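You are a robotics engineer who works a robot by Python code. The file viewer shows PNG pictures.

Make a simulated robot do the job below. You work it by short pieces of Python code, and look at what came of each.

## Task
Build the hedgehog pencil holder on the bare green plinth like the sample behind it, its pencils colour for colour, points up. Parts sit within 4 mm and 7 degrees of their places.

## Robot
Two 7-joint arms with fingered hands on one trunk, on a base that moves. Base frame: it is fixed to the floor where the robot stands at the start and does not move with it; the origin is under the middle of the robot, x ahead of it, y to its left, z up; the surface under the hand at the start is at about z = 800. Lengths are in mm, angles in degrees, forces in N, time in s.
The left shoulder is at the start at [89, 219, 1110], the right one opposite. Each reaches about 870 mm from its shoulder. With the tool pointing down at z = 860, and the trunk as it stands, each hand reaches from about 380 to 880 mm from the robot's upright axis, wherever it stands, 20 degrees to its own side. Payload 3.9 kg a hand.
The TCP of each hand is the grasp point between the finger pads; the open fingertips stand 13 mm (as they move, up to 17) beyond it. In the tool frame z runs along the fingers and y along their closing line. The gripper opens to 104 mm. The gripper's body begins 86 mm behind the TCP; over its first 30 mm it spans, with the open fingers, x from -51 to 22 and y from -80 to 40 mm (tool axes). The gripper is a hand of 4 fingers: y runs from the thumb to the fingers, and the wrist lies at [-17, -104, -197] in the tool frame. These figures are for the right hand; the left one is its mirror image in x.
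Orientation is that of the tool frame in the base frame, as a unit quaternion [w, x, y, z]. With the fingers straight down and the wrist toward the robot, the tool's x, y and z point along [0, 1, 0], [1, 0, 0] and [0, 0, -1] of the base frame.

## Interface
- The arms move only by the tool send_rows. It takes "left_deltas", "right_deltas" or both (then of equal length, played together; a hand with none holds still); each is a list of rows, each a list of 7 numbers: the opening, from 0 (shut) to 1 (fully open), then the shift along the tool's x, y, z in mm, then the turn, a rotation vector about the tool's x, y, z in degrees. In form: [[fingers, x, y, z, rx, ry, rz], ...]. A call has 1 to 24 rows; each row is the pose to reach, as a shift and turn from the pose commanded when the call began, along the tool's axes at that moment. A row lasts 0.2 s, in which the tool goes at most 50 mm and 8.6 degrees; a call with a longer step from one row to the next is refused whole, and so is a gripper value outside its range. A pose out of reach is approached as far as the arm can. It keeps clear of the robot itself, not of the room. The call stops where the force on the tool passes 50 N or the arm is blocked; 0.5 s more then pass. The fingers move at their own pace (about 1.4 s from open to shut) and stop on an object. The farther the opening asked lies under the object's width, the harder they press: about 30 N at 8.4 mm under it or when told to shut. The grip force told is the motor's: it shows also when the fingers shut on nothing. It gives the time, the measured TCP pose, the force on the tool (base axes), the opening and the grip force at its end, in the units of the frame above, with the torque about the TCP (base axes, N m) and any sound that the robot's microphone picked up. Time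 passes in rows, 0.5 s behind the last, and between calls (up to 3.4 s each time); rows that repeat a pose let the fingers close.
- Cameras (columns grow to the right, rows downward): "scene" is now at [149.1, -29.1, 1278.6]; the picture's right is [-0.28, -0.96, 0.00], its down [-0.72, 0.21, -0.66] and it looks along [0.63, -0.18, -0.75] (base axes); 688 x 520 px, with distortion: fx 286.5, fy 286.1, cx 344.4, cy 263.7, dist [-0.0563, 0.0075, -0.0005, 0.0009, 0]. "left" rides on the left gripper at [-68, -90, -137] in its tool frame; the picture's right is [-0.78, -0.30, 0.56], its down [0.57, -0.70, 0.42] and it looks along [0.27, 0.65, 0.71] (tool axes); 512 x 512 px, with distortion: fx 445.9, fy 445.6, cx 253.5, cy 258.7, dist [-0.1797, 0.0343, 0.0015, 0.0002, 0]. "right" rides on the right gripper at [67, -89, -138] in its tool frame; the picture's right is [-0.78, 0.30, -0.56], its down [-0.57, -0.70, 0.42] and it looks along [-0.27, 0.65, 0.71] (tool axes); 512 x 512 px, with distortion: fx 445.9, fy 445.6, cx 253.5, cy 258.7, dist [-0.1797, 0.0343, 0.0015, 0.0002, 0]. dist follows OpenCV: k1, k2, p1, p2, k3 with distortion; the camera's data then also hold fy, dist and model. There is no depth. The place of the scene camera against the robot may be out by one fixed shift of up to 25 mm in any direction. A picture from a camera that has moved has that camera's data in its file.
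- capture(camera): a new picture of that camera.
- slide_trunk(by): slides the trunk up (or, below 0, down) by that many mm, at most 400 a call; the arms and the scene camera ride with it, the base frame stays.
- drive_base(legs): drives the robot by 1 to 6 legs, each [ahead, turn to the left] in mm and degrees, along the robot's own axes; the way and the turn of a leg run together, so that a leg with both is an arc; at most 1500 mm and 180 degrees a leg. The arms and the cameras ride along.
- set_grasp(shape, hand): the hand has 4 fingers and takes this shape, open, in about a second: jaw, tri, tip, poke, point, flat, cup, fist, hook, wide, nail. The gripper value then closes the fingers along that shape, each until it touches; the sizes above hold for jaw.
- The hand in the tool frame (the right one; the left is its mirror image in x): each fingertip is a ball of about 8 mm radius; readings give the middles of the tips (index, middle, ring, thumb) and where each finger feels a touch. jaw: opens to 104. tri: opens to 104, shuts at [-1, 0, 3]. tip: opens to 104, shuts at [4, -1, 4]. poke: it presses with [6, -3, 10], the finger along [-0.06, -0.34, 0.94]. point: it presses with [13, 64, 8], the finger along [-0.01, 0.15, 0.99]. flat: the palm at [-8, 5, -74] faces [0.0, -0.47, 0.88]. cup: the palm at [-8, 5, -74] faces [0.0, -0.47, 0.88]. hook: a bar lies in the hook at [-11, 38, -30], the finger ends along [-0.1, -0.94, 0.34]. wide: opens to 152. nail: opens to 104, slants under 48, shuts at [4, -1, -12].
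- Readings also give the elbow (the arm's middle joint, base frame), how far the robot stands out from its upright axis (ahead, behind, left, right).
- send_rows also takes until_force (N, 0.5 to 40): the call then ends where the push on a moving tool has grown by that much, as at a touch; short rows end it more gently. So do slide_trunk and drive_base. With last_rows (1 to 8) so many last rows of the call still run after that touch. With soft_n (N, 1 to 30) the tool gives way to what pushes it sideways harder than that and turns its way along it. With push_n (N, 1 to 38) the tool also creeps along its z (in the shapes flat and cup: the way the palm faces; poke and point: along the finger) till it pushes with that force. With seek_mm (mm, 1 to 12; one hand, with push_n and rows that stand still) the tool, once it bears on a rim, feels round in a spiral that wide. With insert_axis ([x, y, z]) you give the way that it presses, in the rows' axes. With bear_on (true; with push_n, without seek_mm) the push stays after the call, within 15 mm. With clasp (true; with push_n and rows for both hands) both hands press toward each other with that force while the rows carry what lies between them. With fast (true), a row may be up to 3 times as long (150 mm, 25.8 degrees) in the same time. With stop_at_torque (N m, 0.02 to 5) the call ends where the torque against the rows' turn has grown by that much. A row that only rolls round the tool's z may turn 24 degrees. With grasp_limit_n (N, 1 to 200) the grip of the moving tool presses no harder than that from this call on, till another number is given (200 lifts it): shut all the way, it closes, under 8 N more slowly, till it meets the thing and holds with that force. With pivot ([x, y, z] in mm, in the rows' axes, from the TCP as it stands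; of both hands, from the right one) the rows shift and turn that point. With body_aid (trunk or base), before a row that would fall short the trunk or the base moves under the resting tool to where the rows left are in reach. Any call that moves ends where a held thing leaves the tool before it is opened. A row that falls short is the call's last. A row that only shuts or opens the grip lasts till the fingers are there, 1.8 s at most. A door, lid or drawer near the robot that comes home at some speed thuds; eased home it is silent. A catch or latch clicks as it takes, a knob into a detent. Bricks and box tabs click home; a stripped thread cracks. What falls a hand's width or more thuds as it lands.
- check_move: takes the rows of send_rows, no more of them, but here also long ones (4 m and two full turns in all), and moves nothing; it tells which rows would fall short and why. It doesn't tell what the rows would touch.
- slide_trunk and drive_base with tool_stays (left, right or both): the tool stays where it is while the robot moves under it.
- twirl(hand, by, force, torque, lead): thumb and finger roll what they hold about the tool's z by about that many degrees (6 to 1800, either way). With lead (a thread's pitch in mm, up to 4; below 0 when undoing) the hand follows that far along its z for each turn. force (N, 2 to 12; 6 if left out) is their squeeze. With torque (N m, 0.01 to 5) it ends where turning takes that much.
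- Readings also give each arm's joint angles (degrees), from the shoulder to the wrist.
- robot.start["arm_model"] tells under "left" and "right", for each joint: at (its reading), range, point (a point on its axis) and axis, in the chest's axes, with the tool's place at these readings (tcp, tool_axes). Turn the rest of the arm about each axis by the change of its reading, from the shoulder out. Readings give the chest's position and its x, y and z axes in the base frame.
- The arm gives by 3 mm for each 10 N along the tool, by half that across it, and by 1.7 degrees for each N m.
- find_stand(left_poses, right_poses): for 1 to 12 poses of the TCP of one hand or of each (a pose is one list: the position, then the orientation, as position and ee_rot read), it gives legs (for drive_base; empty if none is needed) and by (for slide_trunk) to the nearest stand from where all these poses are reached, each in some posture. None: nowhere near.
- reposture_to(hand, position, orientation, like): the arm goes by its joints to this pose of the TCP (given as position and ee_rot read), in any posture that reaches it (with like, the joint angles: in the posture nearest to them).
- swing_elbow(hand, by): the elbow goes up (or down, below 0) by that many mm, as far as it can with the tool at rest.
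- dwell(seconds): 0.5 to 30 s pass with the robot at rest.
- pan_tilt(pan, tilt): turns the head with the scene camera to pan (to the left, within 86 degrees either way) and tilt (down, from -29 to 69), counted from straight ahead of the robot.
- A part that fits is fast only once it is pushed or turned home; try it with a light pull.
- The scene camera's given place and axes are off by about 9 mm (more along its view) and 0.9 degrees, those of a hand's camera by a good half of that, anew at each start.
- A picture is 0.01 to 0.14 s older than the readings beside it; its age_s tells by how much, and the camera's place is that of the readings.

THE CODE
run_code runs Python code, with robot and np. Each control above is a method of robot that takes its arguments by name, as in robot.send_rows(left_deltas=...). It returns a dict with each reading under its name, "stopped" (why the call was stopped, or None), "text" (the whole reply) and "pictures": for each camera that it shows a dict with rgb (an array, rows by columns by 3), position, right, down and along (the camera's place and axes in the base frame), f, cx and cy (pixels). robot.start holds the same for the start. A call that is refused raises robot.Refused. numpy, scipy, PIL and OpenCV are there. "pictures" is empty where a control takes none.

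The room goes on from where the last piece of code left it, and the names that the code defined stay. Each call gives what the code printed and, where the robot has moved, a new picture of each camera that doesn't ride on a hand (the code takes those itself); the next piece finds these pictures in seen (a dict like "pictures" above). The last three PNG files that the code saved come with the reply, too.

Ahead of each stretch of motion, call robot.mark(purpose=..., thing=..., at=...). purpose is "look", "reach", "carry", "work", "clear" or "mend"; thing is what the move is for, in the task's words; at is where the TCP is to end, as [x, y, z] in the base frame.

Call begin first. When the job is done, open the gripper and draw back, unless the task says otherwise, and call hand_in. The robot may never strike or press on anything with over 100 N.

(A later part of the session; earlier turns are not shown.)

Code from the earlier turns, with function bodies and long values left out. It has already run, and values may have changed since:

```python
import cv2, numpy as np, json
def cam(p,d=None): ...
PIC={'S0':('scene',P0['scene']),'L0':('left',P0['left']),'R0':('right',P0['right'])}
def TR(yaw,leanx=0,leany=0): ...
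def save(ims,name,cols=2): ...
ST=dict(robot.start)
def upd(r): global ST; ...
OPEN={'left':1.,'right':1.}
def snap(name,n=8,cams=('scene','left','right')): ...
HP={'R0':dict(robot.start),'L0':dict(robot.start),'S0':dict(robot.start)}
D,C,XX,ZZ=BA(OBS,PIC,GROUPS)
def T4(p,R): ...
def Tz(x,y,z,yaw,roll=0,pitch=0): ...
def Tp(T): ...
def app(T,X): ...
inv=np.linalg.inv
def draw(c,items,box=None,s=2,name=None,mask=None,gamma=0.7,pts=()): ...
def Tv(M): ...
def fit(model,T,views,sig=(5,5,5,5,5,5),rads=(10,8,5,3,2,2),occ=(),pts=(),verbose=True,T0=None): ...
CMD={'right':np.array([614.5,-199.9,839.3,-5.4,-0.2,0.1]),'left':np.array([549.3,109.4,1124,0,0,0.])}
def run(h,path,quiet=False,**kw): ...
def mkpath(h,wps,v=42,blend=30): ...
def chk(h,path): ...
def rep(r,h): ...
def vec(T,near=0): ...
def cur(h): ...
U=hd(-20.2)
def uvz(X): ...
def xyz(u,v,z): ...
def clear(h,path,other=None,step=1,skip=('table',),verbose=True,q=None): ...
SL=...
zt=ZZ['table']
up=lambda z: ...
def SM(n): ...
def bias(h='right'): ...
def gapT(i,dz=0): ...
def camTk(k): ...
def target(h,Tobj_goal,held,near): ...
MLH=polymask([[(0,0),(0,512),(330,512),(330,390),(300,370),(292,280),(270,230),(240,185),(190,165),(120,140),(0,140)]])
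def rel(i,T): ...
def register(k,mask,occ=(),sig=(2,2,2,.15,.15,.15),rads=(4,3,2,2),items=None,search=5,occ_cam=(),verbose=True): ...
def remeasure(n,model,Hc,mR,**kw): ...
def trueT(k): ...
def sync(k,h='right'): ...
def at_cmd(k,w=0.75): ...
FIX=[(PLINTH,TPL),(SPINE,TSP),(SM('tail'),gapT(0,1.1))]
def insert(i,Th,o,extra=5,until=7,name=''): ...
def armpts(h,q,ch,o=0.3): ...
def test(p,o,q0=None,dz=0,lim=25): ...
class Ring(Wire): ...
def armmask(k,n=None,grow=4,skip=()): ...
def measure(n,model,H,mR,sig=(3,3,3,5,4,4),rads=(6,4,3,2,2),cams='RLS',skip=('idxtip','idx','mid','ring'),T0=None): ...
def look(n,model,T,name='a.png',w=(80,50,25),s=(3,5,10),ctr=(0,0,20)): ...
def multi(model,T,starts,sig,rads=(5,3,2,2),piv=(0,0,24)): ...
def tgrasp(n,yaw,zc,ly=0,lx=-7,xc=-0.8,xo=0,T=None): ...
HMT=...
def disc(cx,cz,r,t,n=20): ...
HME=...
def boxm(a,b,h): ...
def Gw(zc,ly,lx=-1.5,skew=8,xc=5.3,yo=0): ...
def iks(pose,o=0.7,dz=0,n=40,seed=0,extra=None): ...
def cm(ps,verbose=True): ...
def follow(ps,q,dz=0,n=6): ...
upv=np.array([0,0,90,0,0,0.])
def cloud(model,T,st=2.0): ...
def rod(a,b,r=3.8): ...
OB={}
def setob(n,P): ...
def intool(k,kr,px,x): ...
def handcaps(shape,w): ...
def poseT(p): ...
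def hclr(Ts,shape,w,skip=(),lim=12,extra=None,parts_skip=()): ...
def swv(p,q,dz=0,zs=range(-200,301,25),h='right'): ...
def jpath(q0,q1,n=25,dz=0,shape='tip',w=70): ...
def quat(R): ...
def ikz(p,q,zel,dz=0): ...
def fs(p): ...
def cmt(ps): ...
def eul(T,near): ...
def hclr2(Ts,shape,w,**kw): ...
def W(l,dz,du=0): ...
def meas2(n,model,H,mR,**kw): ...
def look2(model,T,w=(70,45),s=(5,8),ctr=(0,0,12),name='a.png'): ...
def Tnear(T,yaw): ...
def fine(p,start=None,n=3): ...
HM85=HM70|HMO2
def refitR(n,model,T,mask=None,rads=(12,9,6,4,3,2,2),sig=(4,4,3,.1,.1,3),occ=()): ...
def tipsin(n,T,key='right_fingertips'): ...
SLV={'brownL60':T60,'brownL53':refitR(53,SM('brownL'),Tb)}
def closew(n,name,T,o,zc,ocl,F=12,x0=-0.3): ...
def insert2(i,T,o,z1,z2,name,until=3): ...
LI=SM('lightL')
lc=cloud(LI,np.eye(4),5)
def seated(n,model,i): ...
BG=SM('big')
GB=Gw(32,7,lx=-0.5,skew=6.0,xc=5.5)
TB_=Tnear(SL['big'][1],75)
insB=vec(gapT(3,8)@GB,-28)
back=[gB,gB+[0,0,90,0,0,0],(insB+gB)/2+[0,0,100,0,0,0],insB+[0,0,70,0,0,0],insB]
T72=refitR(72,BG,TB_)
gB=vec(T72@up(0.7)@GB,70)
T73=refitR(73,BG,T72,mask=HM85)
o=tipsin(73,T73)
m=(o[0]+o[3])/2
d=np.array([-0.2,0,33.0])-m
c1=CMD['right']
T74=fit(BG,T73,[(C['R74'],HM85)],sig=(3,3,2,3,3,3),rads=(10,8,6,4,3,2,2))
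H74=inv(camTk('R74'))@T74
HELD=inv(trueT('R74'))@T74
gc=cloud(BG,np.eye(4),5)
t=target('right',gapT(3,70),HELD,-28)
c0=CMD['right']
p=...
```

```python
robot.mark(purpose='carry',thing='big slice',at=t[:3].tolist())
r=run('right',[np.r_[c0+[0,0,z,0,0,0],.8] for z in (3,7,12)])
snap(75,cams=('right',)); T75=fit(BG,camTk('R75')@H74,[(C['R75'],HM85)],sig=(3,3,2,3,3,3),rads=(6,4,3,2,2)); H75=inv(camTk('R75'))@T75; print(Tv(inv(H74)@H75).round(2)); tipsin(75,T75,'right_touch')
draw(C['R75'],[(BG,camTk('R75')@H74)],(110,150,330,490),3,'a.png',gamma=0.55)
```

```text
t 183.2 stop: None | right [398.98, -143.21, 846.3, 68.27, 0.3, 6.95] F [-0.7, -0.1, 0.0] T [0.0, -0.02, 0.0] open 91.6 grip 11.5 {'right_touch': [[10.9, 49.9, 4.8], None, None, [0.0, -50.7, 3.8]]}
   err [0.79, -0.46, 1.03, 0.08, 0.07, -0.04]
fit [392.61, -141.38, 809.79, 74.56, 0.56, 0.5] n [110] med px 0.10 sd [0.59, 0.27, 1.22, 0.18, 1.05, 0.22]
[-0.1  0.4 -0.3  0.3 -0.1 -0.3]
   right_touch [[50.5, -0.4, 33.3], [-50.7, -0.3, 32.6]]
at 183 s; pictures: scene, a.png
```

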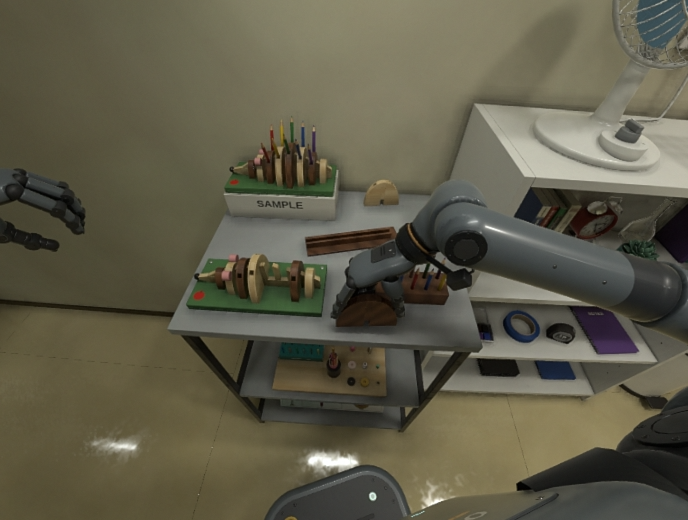

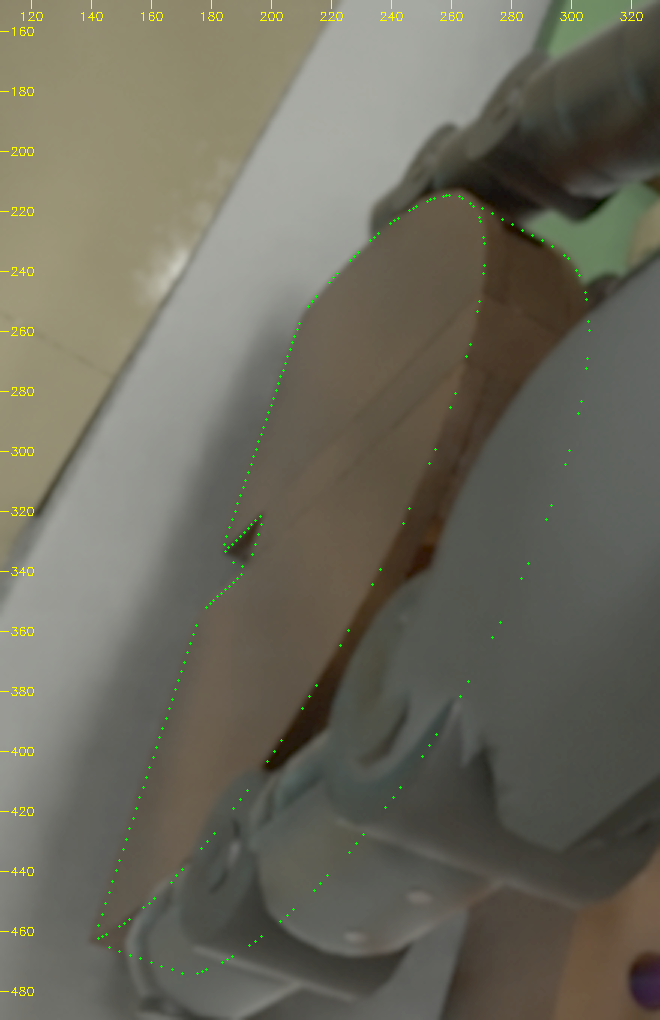

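```python
p=mkpath('right',[np.r_[c0+[0,0,88,0,0,0],.8,32],np.r_[(c0[:2]+t[:2])/2,t[2]+26,(c0[3:]+t[3:])/2,.8],np.r_[t+[0,0,22,0,0,0],.8],np.r_[t,.8,15]],blend=[30,40,12],v=36)
o_=hclr2(fine(p),'tip',100,lim=20,extra=app(HELD,gc[::4])); print(o_); assert min(o_.values())>6 and cm(list(p))
r=run('right',p); print(ST['right_joint angles'],ST['right_elbow']); assert not r['stopped']
T76,H76=meas2(76,BG,H75,HM85,sig=(2,2,2,4,2,2),cams='RL'); rel(3,T76); print(Tv(inv(H75)@H76).round(2)); tipsin(76,T76,'right_touch'); look2(BG,T76,w=(130,60),s=(3,6),ctr=(0,0,20))
```

```text
{'pencils:ring': 19.0, 'lightL:held': 11.1, 'spine:held': 8.4}
    every row is in reach
t 184.8 stop: stopped in row 6 (right hand): the held thing left the tool; the commanded pose is now the measured one | right [411.73, -126.0, 929.36, 56.3, 0.38, 6.86] F [0.4, 0.1, -0.7] T [-0.02, -0.02, 0.01] open 84.6 grip 12.3 {'heard': 'thud', 'stopped in row 6 (right hand)': 'the held thing left the tool; the commanded pose is now the measured one'}
   err [1.47, -0.48, -1.11, 0.16, 0.01, -0.01]
[22.5, 74.8, -13.7, 143.8, 89.3, -68.1, 10.7] [164.8, -493.0, 1028.2]
Traceback (most recent call last):
  File "code158", line 3, in <module>
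    r=run('right',p); print(ST['right_joint angles'],ST['right_elbow']); assert not r['stopped']
                                                                                ^^^^^^^^^^^^^^^^
AssertionError
at 185 s; pictures: scene
```

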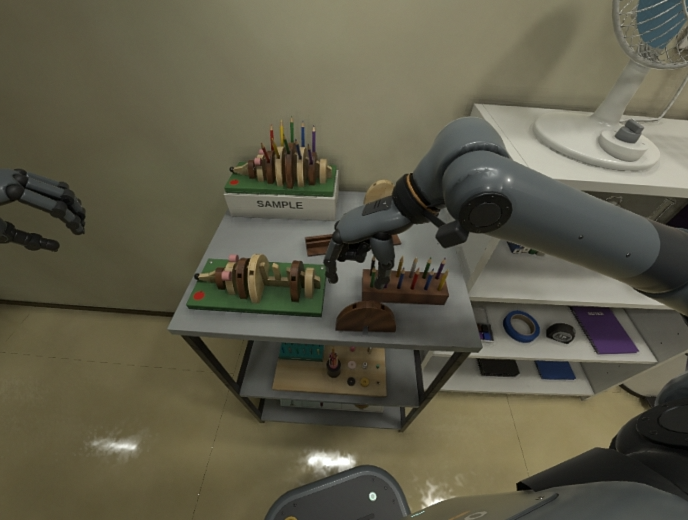

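```python
snap(76); register('S76',armmask('S76',grow=3),search=0); register('L76',armmask('L76',grow=2)|MLH,search=3)
vs=[(C['S76'],armmask('S76',grow=2)),(C['L76'],armmask('L76',grow=1)|MLH)]
best=None
for dx in (-6,0,6):
  for dy in (-6,0,6):
    for a in (-6,0,6):
        Tn=fit(BG,TB_@Tz(dx,dy,0,a),vs,sig=(8,8,.2,.1,.1,8),rads=(8,5,3,2),occ=FIX,verbose=False)
        if best is None or fit.score>best[0]: best=(fit.score,Tn,fit.med)
TB2=best[1]; print(Tp(TB2),Tp(TB_),best[0],best[2],uvz(TB2[:3,3]))
save([draw(C['S76'],[(BG,TB2)],(315,260,425,345),7,None,gamma=0.6),draw(C['R76'],[(BG,TB2)],(0,200,330,512),2,None,gamma=0.6)],'a.png')
for k in ['R72','R73','R74','R75','R76','R67','R68','R69','R70','R62','R63','R64','R37','R38']: print(k,HP[k]['right_opening'],HP[k]['right_gripper_force'],HP[k]['right_fingertips'])
```

```text
reg S76 [0.25, -0.49, -1.12, 0.02, -0.02, 0.0] n 1382 med 0.09
reg L76 [0.45, -0.24, -0.71, 0.12, 0.09, 0.01] n 1064 med 0.20
[388.09, -141.46, 799.86, 71.78, 0.02, -0.01] [392.7, -142.58, 799.83, 74.55, 0.01, -0.01] 184.91966855836205 0.08218556723742858 [ -75.3 -212.2  799.9]
R72 98.9 0.0 [[12.2, 57.8, 2.9], [-11.0, -4.2, -46.4], [-30.2, -5.8, -54.5], [0.2, -59.6, 0.5]]
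R73 98.9 0.0 [[12.2, 57.8, 2.9], [-11.0, -4.2, -46.4], [-30.2, -5.8, -54.5], [0.2, -59.6, 0.5]]
R74 94.0 12.2 [[13.1, 55.1, 4.3], [-10.6, -4.1, -53.2], [-30.0, -7.0, -61.1], [-0.9, -57.2, 2.3]]
R75 91.6 11.5 [[13.1, 55.1, 4.3], [-10.5, -2.9, -57.8], [-29.6, -4.2, -64.1], [-0.3, -57.2, 2.2]]
R76 84.6 12.3 [[10.9, 42.5, 6.2], [-10.7, -3.6, -47.9], [-30.0, -7.1, -56.1], [0.2, -42.1, 4.0]]
R67 91.9 0.1 [[11.8, 57.0, 2.1], [-10.9, -3.3, -46.1], [-29.9, -6.9, -54.3], [0.0, -57.9, 2.2]]
R68 92.1 11.9 [[11.3, 48.5, 4.2], [-10.4, -3.7, -53.6], [-30.4, -7.1, -61.6], [-0.6, -50.5, 4.7]]
R69 90.4 11.5 [[11.3, 48.5, 4.2], [-10.8, -2.0, -56.8], [-29.6, -3.7, -64.2], [0.9, -51.2, 3.8]]
R70 90.4 11.9 [[11.3, 48.5, 4.2], [-10.8, -2.0, -56.8], [-29.6, -3.7, -64.2], [-1.1, -50.3, 4.0]]
R62 70.7 11.9 [[10.2, 40.0, 4.7], [-11.0, -3.0, -52.7], [-29.0, -6.6, -60.7], [-1.1, -43.0, 2.8]]
R63 70.7 12.0 [[9.6, 40.0, 5.1], [-11.1, -2.7, -56.8], [-30.5, -4.4, -64.4], [-1.1, -43.0, 2.8]]
R64 70.7 12.0 [[9.5, 39.6, 4.6], [-10.7, -2.1, -58.5], [-29.6, -4.3, -64.3], [0.4, -43.7, 3.0]]
R37 26.1 0.0 [[9.2, 22.0, 4.2], [-10.7, 22.1, 3.9], [-29.9, -6.8, -53.5], [-0.6, -22.2, 2.6]]
R38 9.4 14.4 [[7.9, 11.2, 3.5], [-11.5, 10.8, 4.1], [-30.8, -7.1, -61.2], [0.2, -13.8, 2.0]]
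at 185 s; pictures: a.png
```

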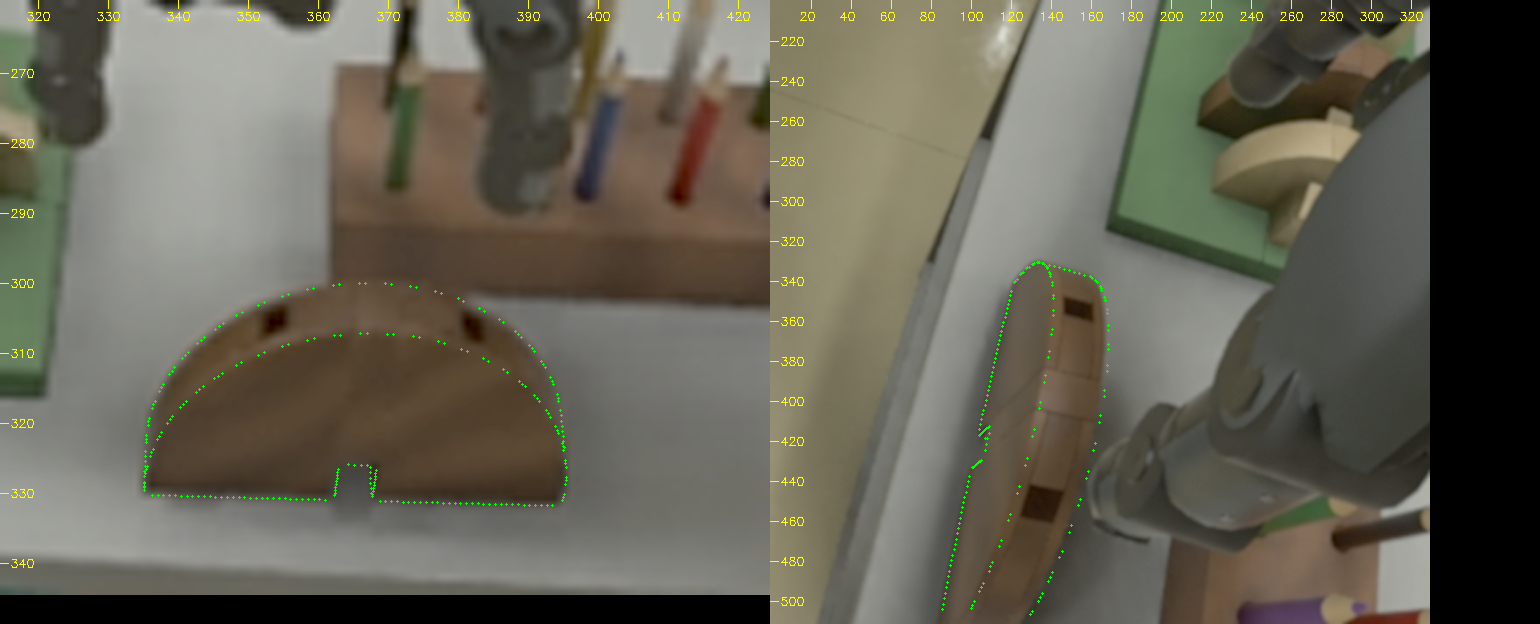

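```python
SL['big']=('big',TB2); setob('big',cloud(BG,TB2))
def Gt(zc,ly=0,lx=-6,xc=-0.8,xo=0):
    "tool pose in the slice's frame for a three-finger pinch across the thickness; tool y along +y of the slice"
    R=TR(90,lx,ly); return T4(np.array([xo,0,zc])-R@np.array([xc,0,3.]),R)
TLB=Tnear(SL['lightB'][1],-101)
for ly in (0,-10,-20):
    G=Gt(56,ly,-8); gL=vec(TLB@G,-11); iL=vec(gapT(2,14)@G,70); print(ly,gL,hclr2([up(z)@TLB@G for z in (0,15,30,60)],'tri',24,lim=25)); print('   ins',iL,hclr2([gapT(2,14)@G],'tri',20,lim=10))
    for dz in (120,180):
        q=follow([CMD['right'],CMD['right']],np.array(ST['right_joint angles']),dz,n=2); q=follow([CMD['right'],gL+upv,gL],q,dz); swv(gL,q,dz,zs=range(-150,151,25))
```

```text
0 [ 729.8 -308.3  858.8  -11.3   -8.     0. ] {'lightB:idxtip': 4.5, 'lightB:thumbtip': 4.3, 'lightB:ring': 23.3, 'lightB:thumb': 10.9, 'lightB:mid': 12.2, 'lightB:idx': 12.2, 'lightB:midtip': 4.5, 'wall:idxtip': 17.8, 'wall:palm': 20.0, 'wall:ring': 14.0, 'wall:mid': 6.9, 'wall:idx': 9.6, 'wall:midtip': 14.5}
   ins [514.  -18.6 888.   70.   -8.    0. ] {'spine:idxtip': 4.0, 'spine:thumbtip': 9.9, 'spine:midtip': 4.2, 'brownR:thumbtip': -2.2, 'brownR:thumb': 9.3}
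    worst 0.0 [ 10.  66. -27. 140.  67. -61.   4.] elb [ 135. -479. 1094.] wrist [ 387. -234. 1123.]
    worst 0.0 [ 36.  43. -41.  75.  22. -51.  52.] elb [ 260. -385. 1059.] wrist [ 598. -299. 1039.]
  dz 120 nat 1059
      (1009, 60, 64, [10, -56, 34])
      (1059, 20, 93, [22, -51, 52])
      (1109, 1, 105, [28, -45, 66])
      (1159, 5, 106, [32, -39, 79])
      (1209, 23, 107, [33, -31, 95])
    worst 0.0 [  8.  62. -34. 134.  60. -56.  -0.] elb [ 126. -470. 1133.] wrist [ 387. -234. 1123.]
    worst 0.0 [ 34.  35. -38.  65.  15. -44.  50.] elb [ 257. -354. 1090.] wrist [ 598. -299. 1039.]
  dz 180 nat 1090
      (1065, 62, 96, [9, -46, 38])
      (1115, 23, 106, [20, -41, 59])
      (1165, 15, 106, [25, -36, 76])
      (1215, 28, 107, [27, -29, 95])
-10 [ 729.9 -307.8  858.7  -11.3   -8.   -10. ] {'lightB:idxtip': 4.5, 'lightB:thumbtip': 4.3, 'lightB:ring': 24.5, 'lightB:thumb': 10.9, 'lightB:mid': 12.3, 'lightB:idx': 12.2, 'lightB:midtip': 4.5, 'wall:idxtip': 18.1, 'wall:palm': 22.4, 'wall:ring': 15.3, 'wall:mid': 8.0, 'wall:idx': 10.6, 'wall:midtip': 14.9}
   ins [513.5 -18.5 887.8  70.   -8.  -10. ] {'spine:idxtip': 2.6, 'spine:thumbtip': 9.9, 'spine:midtip': 5.6, 'brownR:thumbtip': -2.3, 'brownR:thumb': 9.1}
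    worst 0.0 [ 10.  66. -27. 140.  67. -61.   4.] elb [ 135. -479. 1094.] wrist [ 387. -234. 1123.]
    worst 0.0 [ 40.  42. -46.  73.  16. -57.  53.] elb [ 273. -375. 1065.] wrist [ 605. -268. 1039.]
  dz 120 nat 1065
      (990, 121, 57, [-14, -58, 18])
      (1040, 40, 82, [11, -58, 46])
      (1090, 14, 98, [21, -54, 59])
      (1140, 14, 102, [28, -50, 72])
      (1190, 33, 103, [33, -43, 84])
    worst 0.0 [  8.  62. -34. 134.  60. -56.  -0.] elb [ 126. -470. 1133.] wrist [ 387. -234. 1123.]
    worst 0.0 [ 37.  33. -42.  62.   8. -50.  51.] elb [ 269. -343. 1094.] wrist [ 605. -268. 1039.]
  dz 180 nat 1094
      (1069, 70, 91, [0, -50, 41])
      (1119, 32, 102, [14, -48, 60])
      (1169, 31, 102, [23, -44, 75])
      (1219, 49, 104, [29, -38, 91])
-20 [ 730.  -307.3  858.4  -11.3   -8.   -20. ] {'lightB:idxtip': 4.5, 'lightB:thumbtip': 4.3, 'lightB:thumb': 11.0, 'lightB:mid': 12.4, 'lightB:idx': 12.2, 'lightB:midtip': 4.5, 'wall:idxtip': 18.4, 'wall:palm': 24.8, 'wall:ring': 16.7, 'wall:mid': 9.0, 'wall:idx': 11.6, 'wall:midtip': 15.4}
   ins [513.1 -18.3 887.5  70.   -8.  -20. ] {'spine:idxtip': 1.1, 'spine:thumbtip': 9.9, 'spine:midtip': 6.9, 'brownR:thumbtip': -2.3, 'brownR:thumb': 8.7}
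    worst 0.0 [ 10.  66. -27. 140.  67. -61.   4.] elb [ 135. -479. 1094.] wrist [ 387. -234. 1123.]
    worst 0.0 [ 43.  39. -51.  70.  11. -62.  52.] elb [ 286. -360. 1067.] wrist [ 611. -237. 1033.]
  dz 120 nat 1067
      (992, 134, 55, [-25, -59, 19])
      (1042, 47, 76, [4, -63, 45])
      (1092, 18, 92, [17, -61, 58])
      (1142, 20, 95, [26, -57, 70])
      (1192, 49, 96, [33, -51, 81])
    worst 0.0 [  8.  62. -34. 134.  60. -56.  -0.] elb [ 126. -470. 1133.] wrist [ 387. -234. 1123.]
    worst 0.0 [ 40.  31. -47.  59.   2. -55.  52.] elb [ 281. -327. 1097.] wrist [ 611. -237. 1033.]
  dz 180 nat 1096
      (1071, 82, 83, [-9, -54, 41])
      (1121, 39, 94, [10, -54, 60])
      (1171, 43, 95, [21, -51, 73])
      (1221, 70, 98, [31, -45, 87])
at 185 s; pictures: none, as the robot has not moved
```

```python
robot.mark(purpose='reach',thing='light slice',at=[730,-308,861])
r=upd(robot.set_grasp(shape='tri',hand='right')); OPEN['right']=1.0
r=upd(robot.slide_trunk(by=180,tool_stays='both')); rep(r,'right'); CMD['right']=cur('right'); print(ST['chest position'],ST['left_position'],ST['right_joint angles'],ST['right_elbow'])
DZ=180
GLB=Gt(58,-8,-7,xo=1.5); gL=vec(TLB@GLB,-11); iL=vec(gapT(2,14)@GLB,70); c0=CMD['right']
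p=mkpath('right',[np.r_[xyz(120,-225,965),25,-4,-2,.4],np.r_[gL+np.r_[-U*14,0,0,0]+[0,0,62,0,0,0],.3],np.r_[gL+np.r_[-U*3,0,0,0]+[0,0,36,0,0,0],.27,20]],blend=[60,25])
print(len(p),hclr2(fine(p),'tri',30,lim=25)); _=clear('right',p)
GBG=Gt(67,0,-5); 
for yw in (-18,162):
    gB=vec(Tnear(TB2,yw-90)@GBG,yw); iB=vec(gapT(3,14)@GBG,70); print(gB)
    cm([p[3],p[-1],gL,gL+upv,iL+upv,iL,iL+upv*.6,gB+upv*.8,gB,gB+upv,iB+upv,iB])
```

```text
t 189.5 stop: None | right [413.01, -124.37, 927.38, 56.38, 0.37, 6.85] F [-0.2, -0.5, -0.8] T [0.0, 0.0, -0.02] open 102.8 grip 0.0 {}
[0.1, 0.3, 1272.9] [566.3, 289.9, 990.3] [10.6, 65.6, -36.7, 134.6, 61.4, -53.2, 1.6] [138.4, -475.8, 1142.7]
12 {'wall:mid': 8.2, 'wall:idx': 10.9, 'wall:idxtip': 18.1, 'wall:ring': 17.0, 'wall:midtip': 14.9, 'lightB:idxtip': 19.5, 'lightB:thumbtip': 19.2, 'wall:palm': 23.2, 'lightB:midtip': 22.3}
right ik err 0.0 q [ 36.8  37.8 -40.7  71.   14.5 -55.2  49.2] elbow [ 266.7 -363.2 1102.6] {'wall': (9, 'idx', 11), 'shelf': (39, 'elbow', 11), 'block': (40, 'thumbtip', 1)}
[ 388.1 -140.6  869.8  -18.2   -5.     0. ]
    every row is in reach
[ 388.1 -142.3  869.8  161.8   -5.    -0. ]
    every row is in reach
at 189 s; pictures: scene
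```

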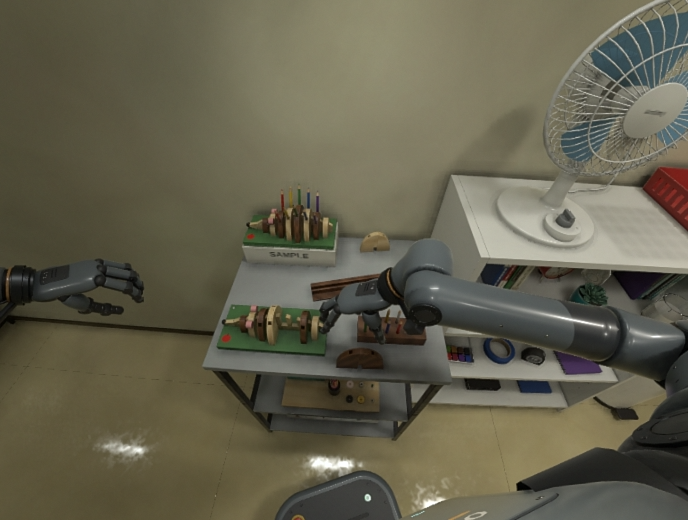

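```python
p=mkpath('right',[np.r_[xyz(120,-225,965),25,-4,-2,.36],np.r_[gL+np.r_[-U*24,0,0,0]+[0,0,62,0,0,0],.27],np.r_[gL+np.r_[-U*10,0,0,0]+[0,0,40,0,0,0],.25,20]],blend=[60,25])
print(hclr2(fine(p),'tri',28,lim=25)); assert cm(list(p))
r=run('right',p); print(ST['right_joint angles'],ST['right_elbow'],ST['right_fingertips'])
HMT2=HMT|HME
snap(77); T77=refitR(77,LI,TLB,mask=HMT2); SLV['lightB77']=T77; tipsin(77,T77)
wl=[xyz(355,v,zt) for v in range(-400,-150,10)]
draw(C['R77'],[(LI,T77)],None,2,'a.png',gamma=0.55,pts=wl)
```

```text
{'wall:mid': 15.7, 'wall:idx': 18.5, 'lightB:idxtip': 21.0, 'wall:midtip': 22.7, 'lightB:midtip': 23.7, 'wall:ring': 24.0}
    every row is in reach
t 192.3 stop: None | right [720.72, -306.59, 900.96, -11.07, -6.82, -7.6] F [0.4, 0.7, -0.1] T [-0.01, 0.0, 0.02] open 25.9 grip 0.1 {}
   err [0.43, -0.67, 0.26, 0.23, 0.14, 0.4]
[35.0, 37.1, -37.6, 73.4, 13.5, -56.8, 47.3] [256.5, -360.9, 1094.4] [[8.3, 19.6, 3.1], [-11.0, 18.2, 3.1], [-30.0, -6.5, -54.1], [0.1, -17.8, 2.1]]
fit [730.3, -309.36, 798.33, -101.09, -0.07, 0.0] was [730.04, -309.14, 799.87, -101.3] score 112 med 0.21
   right_fingertips [[-9.0, 9.8, 100.8], [10.1, 8.4, 103.2], [21.9, -23.0, 159.1], [-0.4, -27.5, 98.4]]
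at 192 s; pictures: scene, a.png
```

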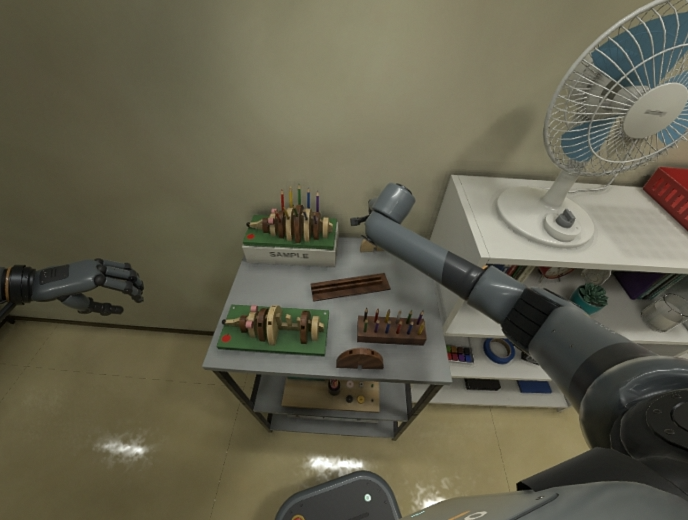

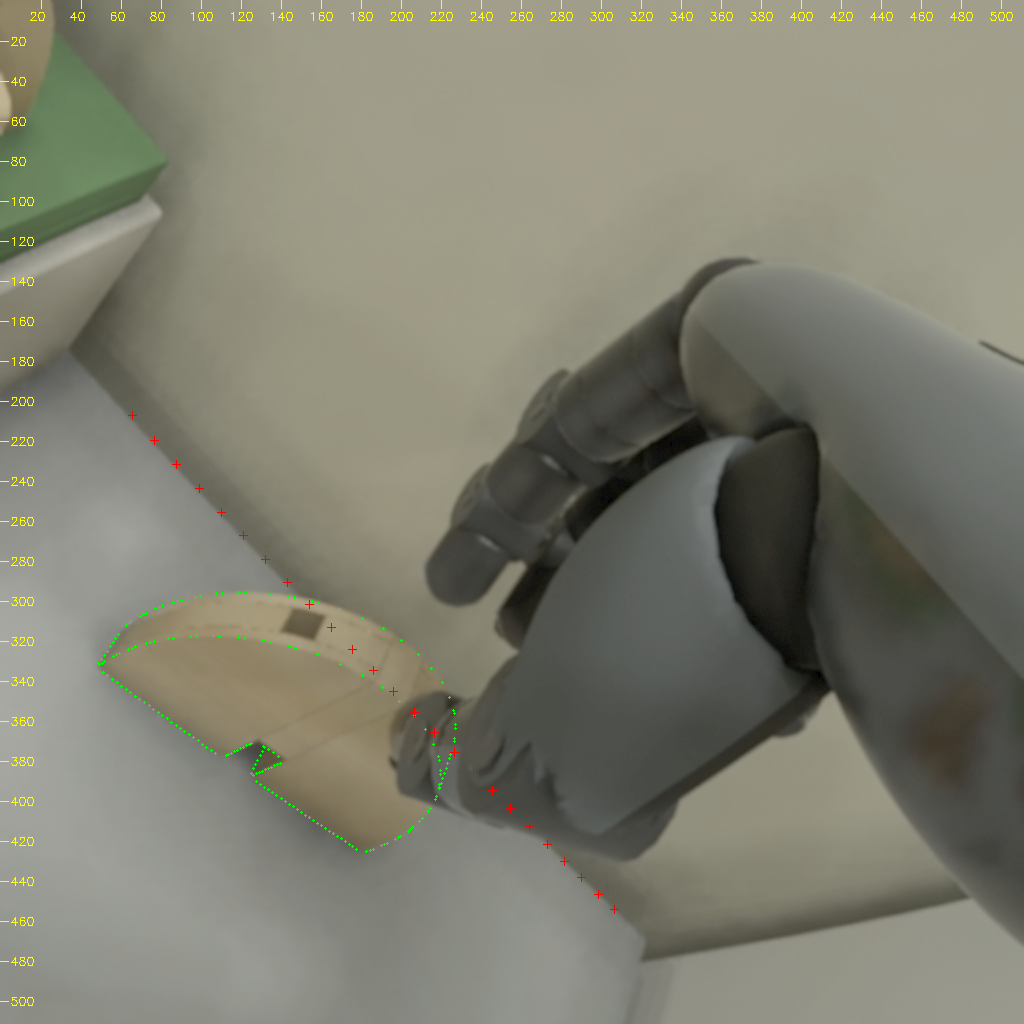

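```python
sync('R77'); GLB=Gt(57.5,-8,-7,xo=0.3); gL=vec(T77@up(0.7)@GLB,-11); print(gL)
r=run('right',mkpath('right',[np.r_[gL+[0,0,27,0,0,0],.29,18],np.r_[gL,.29,13]],blend=6),until_force=2.5); print(ST['right_joint angles'],ST['right_elbow'])
snap(78,cams=('right',)); T78=refitR(78,LI,T77,mask=HMT2); o=tipsin(78,T78)
draw(C['R78'],[(LI,T78)],(70,200,330,440),4,'a.png',gamma=0.7)
```

```text
sync [0.43, -0.67, 0.26, 0.23, 0.14, 0.4]
[ 730.2 -308.4  859.4  -11.1   -6.9   -8. ]
t 194.4 stop: None | right [730.87, -309.93, 857.74, -11.07, -6.9, -8.16] F [0.1, 0.5, -0.4] T [0.04, -0.01, 0.03] open 30.4 grip 0.2 {}
   err [0.69, -1.51, -1.63, 0.01, 0.03, -0.17]
[36.3, 33.0, -39.7, 63.2, 10.9, -50.1, 48.4] [266.8, -343.1, 1092.0]
fit [731.6, -310.58, 797.25, -101.08, -0.1, -0.01] was [730.3, -309.36, 798.33, -101.09] score 93 med 0.21
   right_fingertips [[-9.4, 22.2, 57.9], [10.5, 22.1, 60.5], [21.7, -14.0, 117.1], [0.1, -24.9, 54.7]]
at 194 s; pictures: scene, a.png
```

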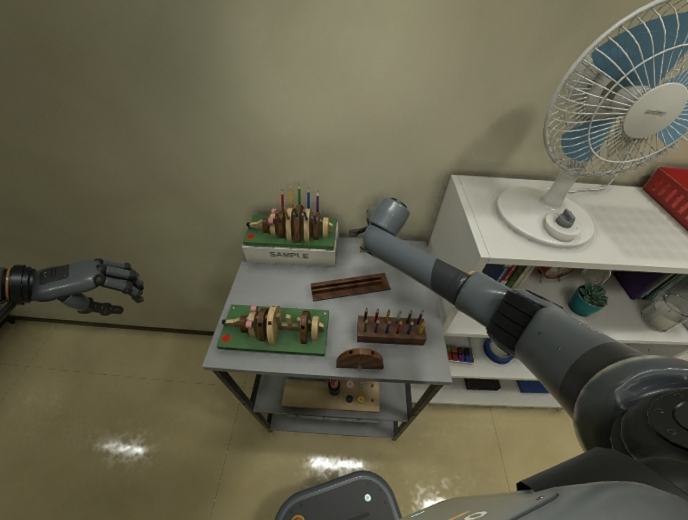

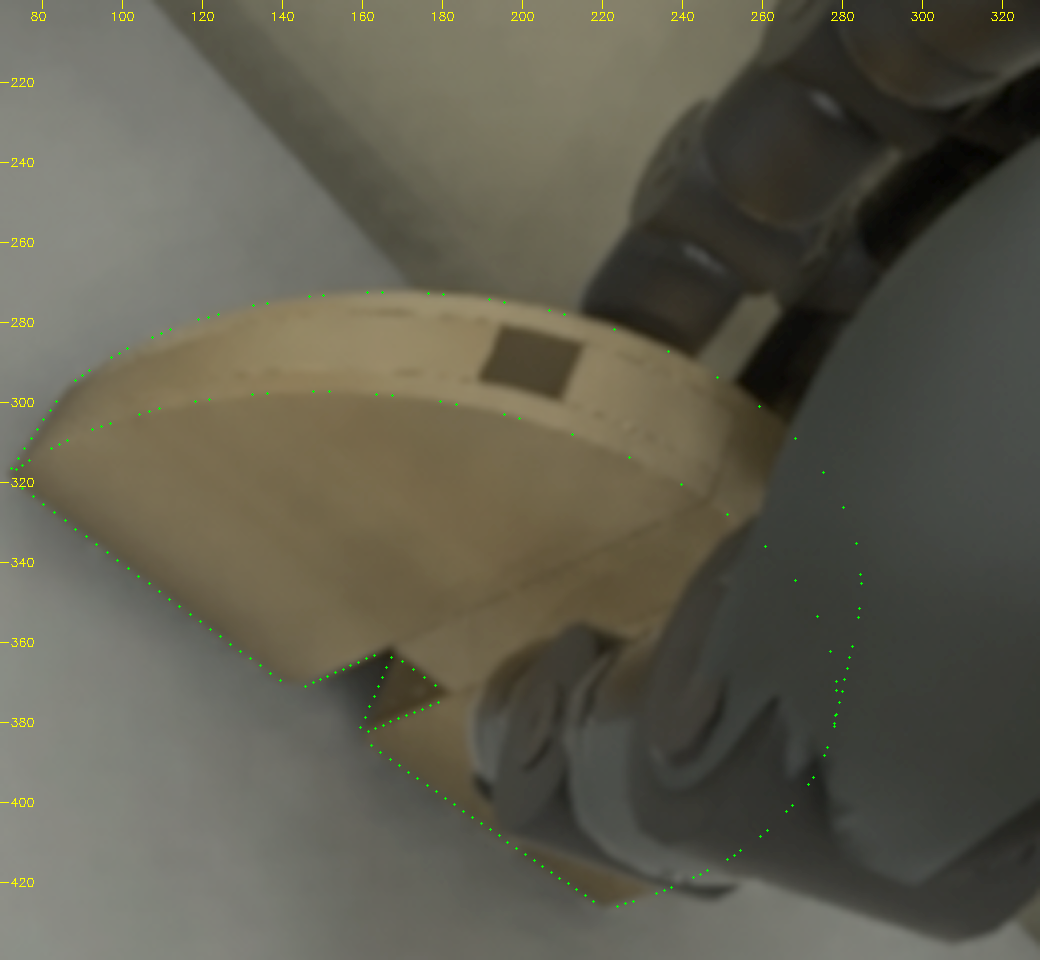

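```python
c0=CMD['right']+np.r_[T78[:3,:3]@np.array([0,0.7,0]),0,2,0]
r=run('right',[np.r_[c0,0.22],np.r_[c0,0.0],np.r_[c0,0.0],np.r_[c0,0.0],np.r_[c0,0.0]],grasp_limit_n=8); print(ST['right_fingertips'])
snap(79,cams=('right',)); T79=fit(LI,T78,[(C['R79'],HMT2)],sig=(3,3,2,3,3,3),rads=(6,4,3,2,2)); H79=inv(camTk('R79'))@T79; tipsin(79,T79,'right_touch')
robot.mark(purpose='carry',thing='light slice',at=(iL[:3]+[0,0,55]).tolist())
r=run('right',[np.r_[c0+[0,0,z,0,0,0],0] for z in (3,7,12)]); print(ST['right_fingertips'])
snap(80,cams=('right',)); T80=fit(LI,camTk('R80')@H79,[(C['R80'],HMT2)],sig=(3,3,2,5,3,3),rads=(6,4,3,2,2)); H80=inv(camTk('R80'))@T80; tipsin(80,T80,'right_touch'); print(Tv(inv(H79)@H80).round(2))
save([draw(C['R79'],[(LI,T79)],(70,200,330,440),3,None,gamma=0.7),draw(C['R80'],[(LI,camTk('R80')@H79)],(70,200,330,440),3,None,gamma=0.7)],'a.png')
```

```text
t 196.6 stop: None | right [729.99, -309.72, 860.0, -11.33, -5.1, -8.43] F [-0.4, -0.8, 0.8] T [-0.01, 0.03, -0.02] open 9.1 grip 8.0 {'right_mean force': [0.36, -0.37, -0.1], 'right_touch': [[7.8, 7.8, 2.7], [-11.2, 5.6, 3.8], None, [0.8, -8.3, 3.0]]}
   err [-0.88, -1.16, 0.63, -0.25, -0.17, -0.43]
[[8.3, 12.0, 4.1], [-10.6, 12.0, 3.5], [-30.0, -7.5, -62.3], [-0.1, -13.9, 2.9]]
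fit [730.5, -310.73, 797.47, -102.65, -0.16, 0.17] n [126] med px 0.14 sd [0.28, 0.4, 0.75, 0.36, 0.65, 0.37]
   right_touch [[-8.6, 7.0, 59.4], [10.4, 5.3, 61.0], [-1.1, -8.9, 58.7]]
t 197.5 stop: None | right [730.51, -309.31, 871.12, -11.37, -5.12, -8.34] F [0.1, 0.6, -0.3] T [-0.02, -0.02, 0.02] open 9.1 grip 7.9 {'right_touch': [[7.9, 6.9, 2.5], [-11.2, 5.9, 3.9], None, [0.5, -7.6, 2.6]]}
   err [-0.36, -0.75, -0.25, -0.29, -0.2, -0.34]
[[8.3, 12.0, 4.1], [-10.6, 12.0, 3.5], [-30.5, -5.0, -64.1], [-0.1, -13.9, 2.9]]
fit [731.73, -309.72, 808.43, -102.84, 0.43, 0.82] n [126] med px 0.11 sd [0.29, 0.41, 0.75, 0.34, 0.63, 0.34]
   right_touch [[-8.7, 6.1, 59.5], [10.4, 5.7, 61.1], [-0.8, -8.2, 59.4]]
[-0.6  0.5 -0.2  0.6  0.6 -0.2]
at 198 s; pictures: scene, a.png
```

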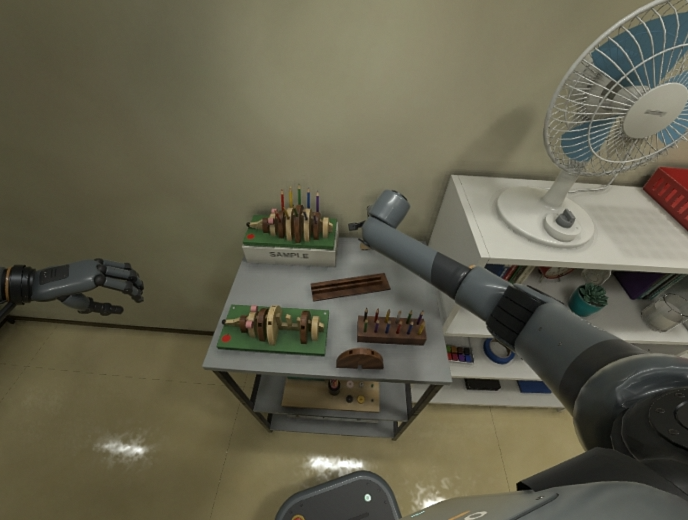

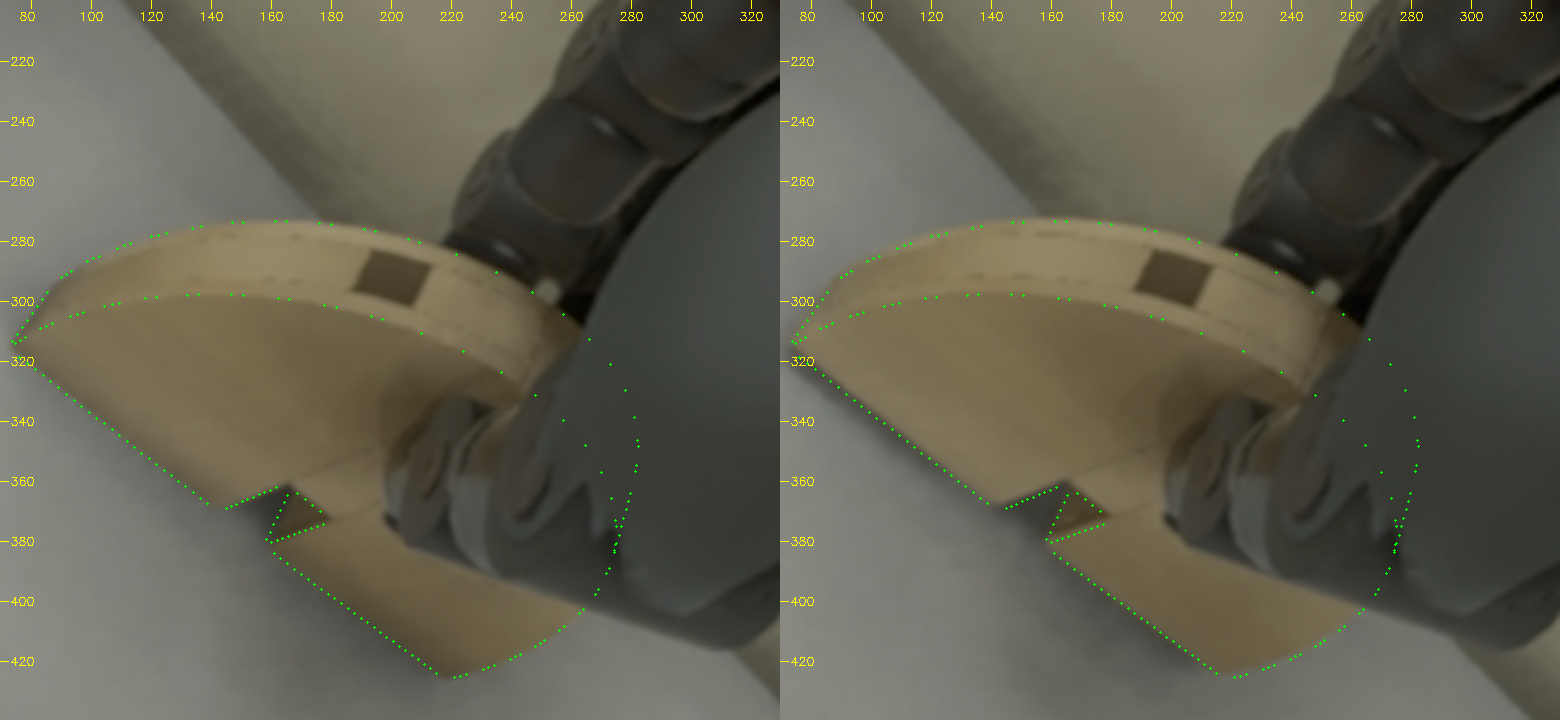

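```python
OB.pop('lightB'); HELD=inv(trueT('R80'))@T80
if abs((Tp(gapT(2)@inv(HELD))[3])) >=0: pass
t=target('right',gapT(2,68),HELD,70); print(t); c0=CMD['right']
assert abs(t[3]-70)<15
p=mkpath('right',[np.r_[c0+np.r_[-U*25,0,0,0]+[0,0,30,0,0,0],0,22],np.r_[xyz(170,-190,925),15,t[4],t[5],0],np.r_[xyz(70,-90,t[2]+16),55,t[4],t[5],0],np.r_[t+[0,0,12,0,0,0],0,26],np.r_[t,0,14]],blend=[25,60,50,10],v=33)
o_=hclr2(fine(p),'tri',14,lim=25,extra=app(HELD,lc[::4])); print(len(p),o_); _=clear('right',p); assert min(o_.values())>5 and cm(list(p)[::2]+[p[-1]])
r=run('right',p); print(ST['right_joint angles'],ST['right_elbow']); assert not r['stopped']
snap(81)
def measure3(n,model,H,mR,sig=(2,2,2,4,3,3),rads=(6,4,3,2,2),cams='RLS',sL=4):
    views=[]
    for k in cams:
        kk=k+str(n); C[kk]=cam(PIC[kk][1],D[PIC[kk][0]])
        m=mR if k=='R' else (armmask(kk,grow=1)|MLH if k=='L' else armmask(kk,grow=2))
        register(kk,m,**({'occ_cam':[(model,H)]} if k=='R' else {'occ':[(model,camTk('R%s'%n)@H)],'search':sL if k=='L' else 3})); views.append((C[kk],m))
    measure.views=views
    T=fit(model,camTk('R%s'%n)@H,views,sig=sig,rads=rads,occ=FIX); return T,inv(camTk('R%s'%n))@T
T81,H81=measure3(81,LI,H80,HMT2); rel(2,T81); print(Tv(inv(H80)@H81).round(2)); tipsin(81,T81,'right_touch'); look(81,LI,T81,w=(130,65,32),s=(2,4,8),ctr=(0,0,15))
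```

```text
[513.6 -18.9 945.7  71.6  -4.7  -9.1]
15 {'wall:idxtip': 23.5, 'wall:palm': 19.4, 'wall:ring': 14.7, 'wall:mid': 10.5, 'wall:idx': 13.3, 'wall:midtip': 20.2, 'brownR:held': 13.2, 'spine:held': 10.6}
right ik err 0.0 q [ 36.8  49.8 -55.3 118.6  53.1 -50.1  -6.5] elbow [ 249.8 -408.5 1130.2] {'wall': (19, 'idx', 0), 'shelf': (42, 'elbow', 0), 'sbox': (63, 'idxtip', 4), 'shog': (51, 'idx', 5), 'tab2': (69, 'thumbtip', 0)}
    every row is in reach
t 200.9 stop: None | right [513.82, -17.8, 944.38, 71.37, -4.25, -9.25] F [-0.3, -0.7, -0.5] T [-0.01, 0.01, 0.0] open 9.1 grip 7.9 {'right_touch': [[7.8, 6.6, 2.6], [-11.6, 5.3, 3.9], None, [0.2, -8.4, 3.8]]}
   err [0.19, 1.15, -1.29, -0.22, 0.42, -0.1]
[34.7, 47.8, -53.0, 118.3, 52.1, -52.5, -7.7] [246.9, -404.3, 1117.5]
reg R81 [-0.53, 1.55, -4.15, 0.08, -0.04, -0.02] n 791 med 0.28
reg L81 [0.47, -0.24, -0.81, 0.11, 0.07, 0.0] n 1013 med 0.21
reg S81 [0.34, -0.02, -0.85, -0.01, 0.0, 0.0] n 1326 med 0.09
fit [513.01, -20.77, 882.63, -20.42, -0.4, -0.21] n [127, 171, 141] med px 0.16 sd [0.14, 0.14, 0.18, 0.23, 0.38, 0.25]
  gap 2 du,dv,dz,yaw,roll(about u),pitch(about v) [-0.98, -2.74, 67.65, -0.47, -0.4, -0.21]
[ 0.2  0.5 -0.6 -0.  -0.1 -0.3]
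   right_touch [[-8.7, 5.2, 60.1], [10.7, 4.7, 61.7], [-0.3, -9.4, 58.9]]
at 201 s; pictures: scene, a.png
```

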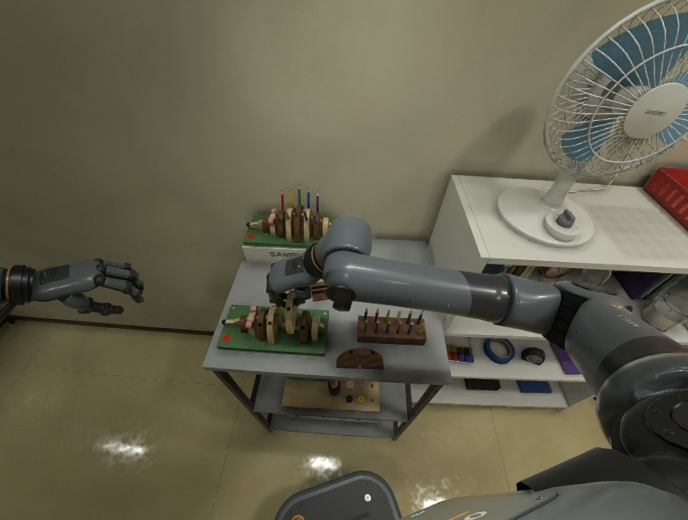

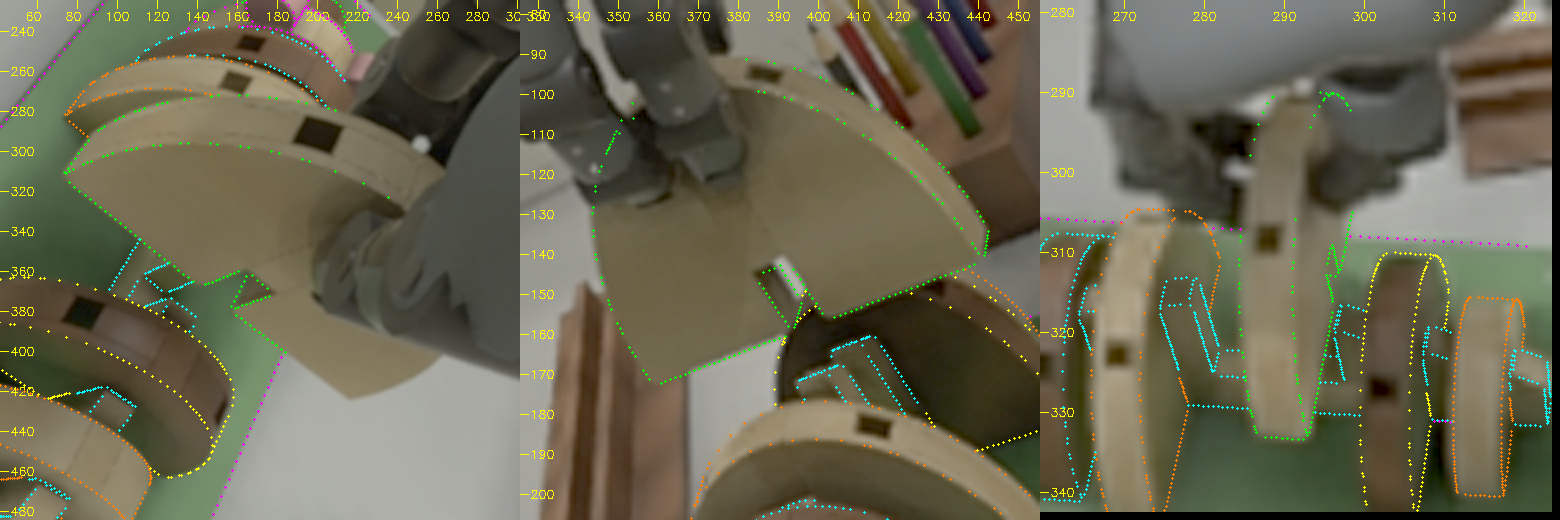

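```python
r=insert2(2,T81,0.0,62,13.5,'light slice',until=2.5)
snap(82); T82,H82=measure3(82,LI,H81,HMT2); rel(2,T82); print(Tv(inv(H81)@H82).round(2)); tipsin(82,T82,'right_touch'); look(82,LI,T82,w=(130,65,32),s=(2,4,8),ctr=(0,0,35))
```

```text
t 204.2 stop: stopped in row 13 (right hand): the force on the tool changed by as much as was asked; the commanded pose now lies on the row's line, as far along as the tool got | right [515.95, -18.03, 895.25, 71.72, -4.76, -9.05] F [-0.6, -0.1, 0.6] T [-0.02, 0.03, -0.01] open 8.9 grip 7.6 {'right_touch': [[8.1, 7.1, 4.0], [-11.1, 5.8, 3.2], None, [-1.3, -7.6, 3.3]], 'stopped in row 13 (right hand)': "the force on the tool changed by as much as was asked; the commanded pose now lies on the row's line, as far along as the tool got"}
   err [-0.18, -0.1, 0.01, 0.0, -0.0, -0.01]
reg R82 [0.95, -0.01, -4.03, 0.18, -0.04, -0.05] n 601 med 0.30
reg L82 [0.48, -0.47, -0.8, 0.07, 0.07, 0.03] n 927 med 0.22
reg S82 [0.35, -0.07, -0.87, -0.01, 0.0, -0.0] n 1199 med 0.09
fit [517.24, -18.9, 835.23, -19.17, 0.4, -1.37] n [72, 101, 99] med px 0.15 sd [0.18, 0.48, 0.29, 0.36, 0.51, 0.57]
  gap 2 du,dv,dz,yaw,roll(about u),pitch(about v) [2.36, 0.45, 20.25, 0.78, 0.4, -1.38]
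[ 1.7  0.4  0.1  0.3 -1.4  0.7]
   right_touch [[-8.9, 5.9, 58.8], [10.0, 4.9, 62.0], [0.7, -8.7, 59.6]]
at 204 s; pictures: scene, a.png
```

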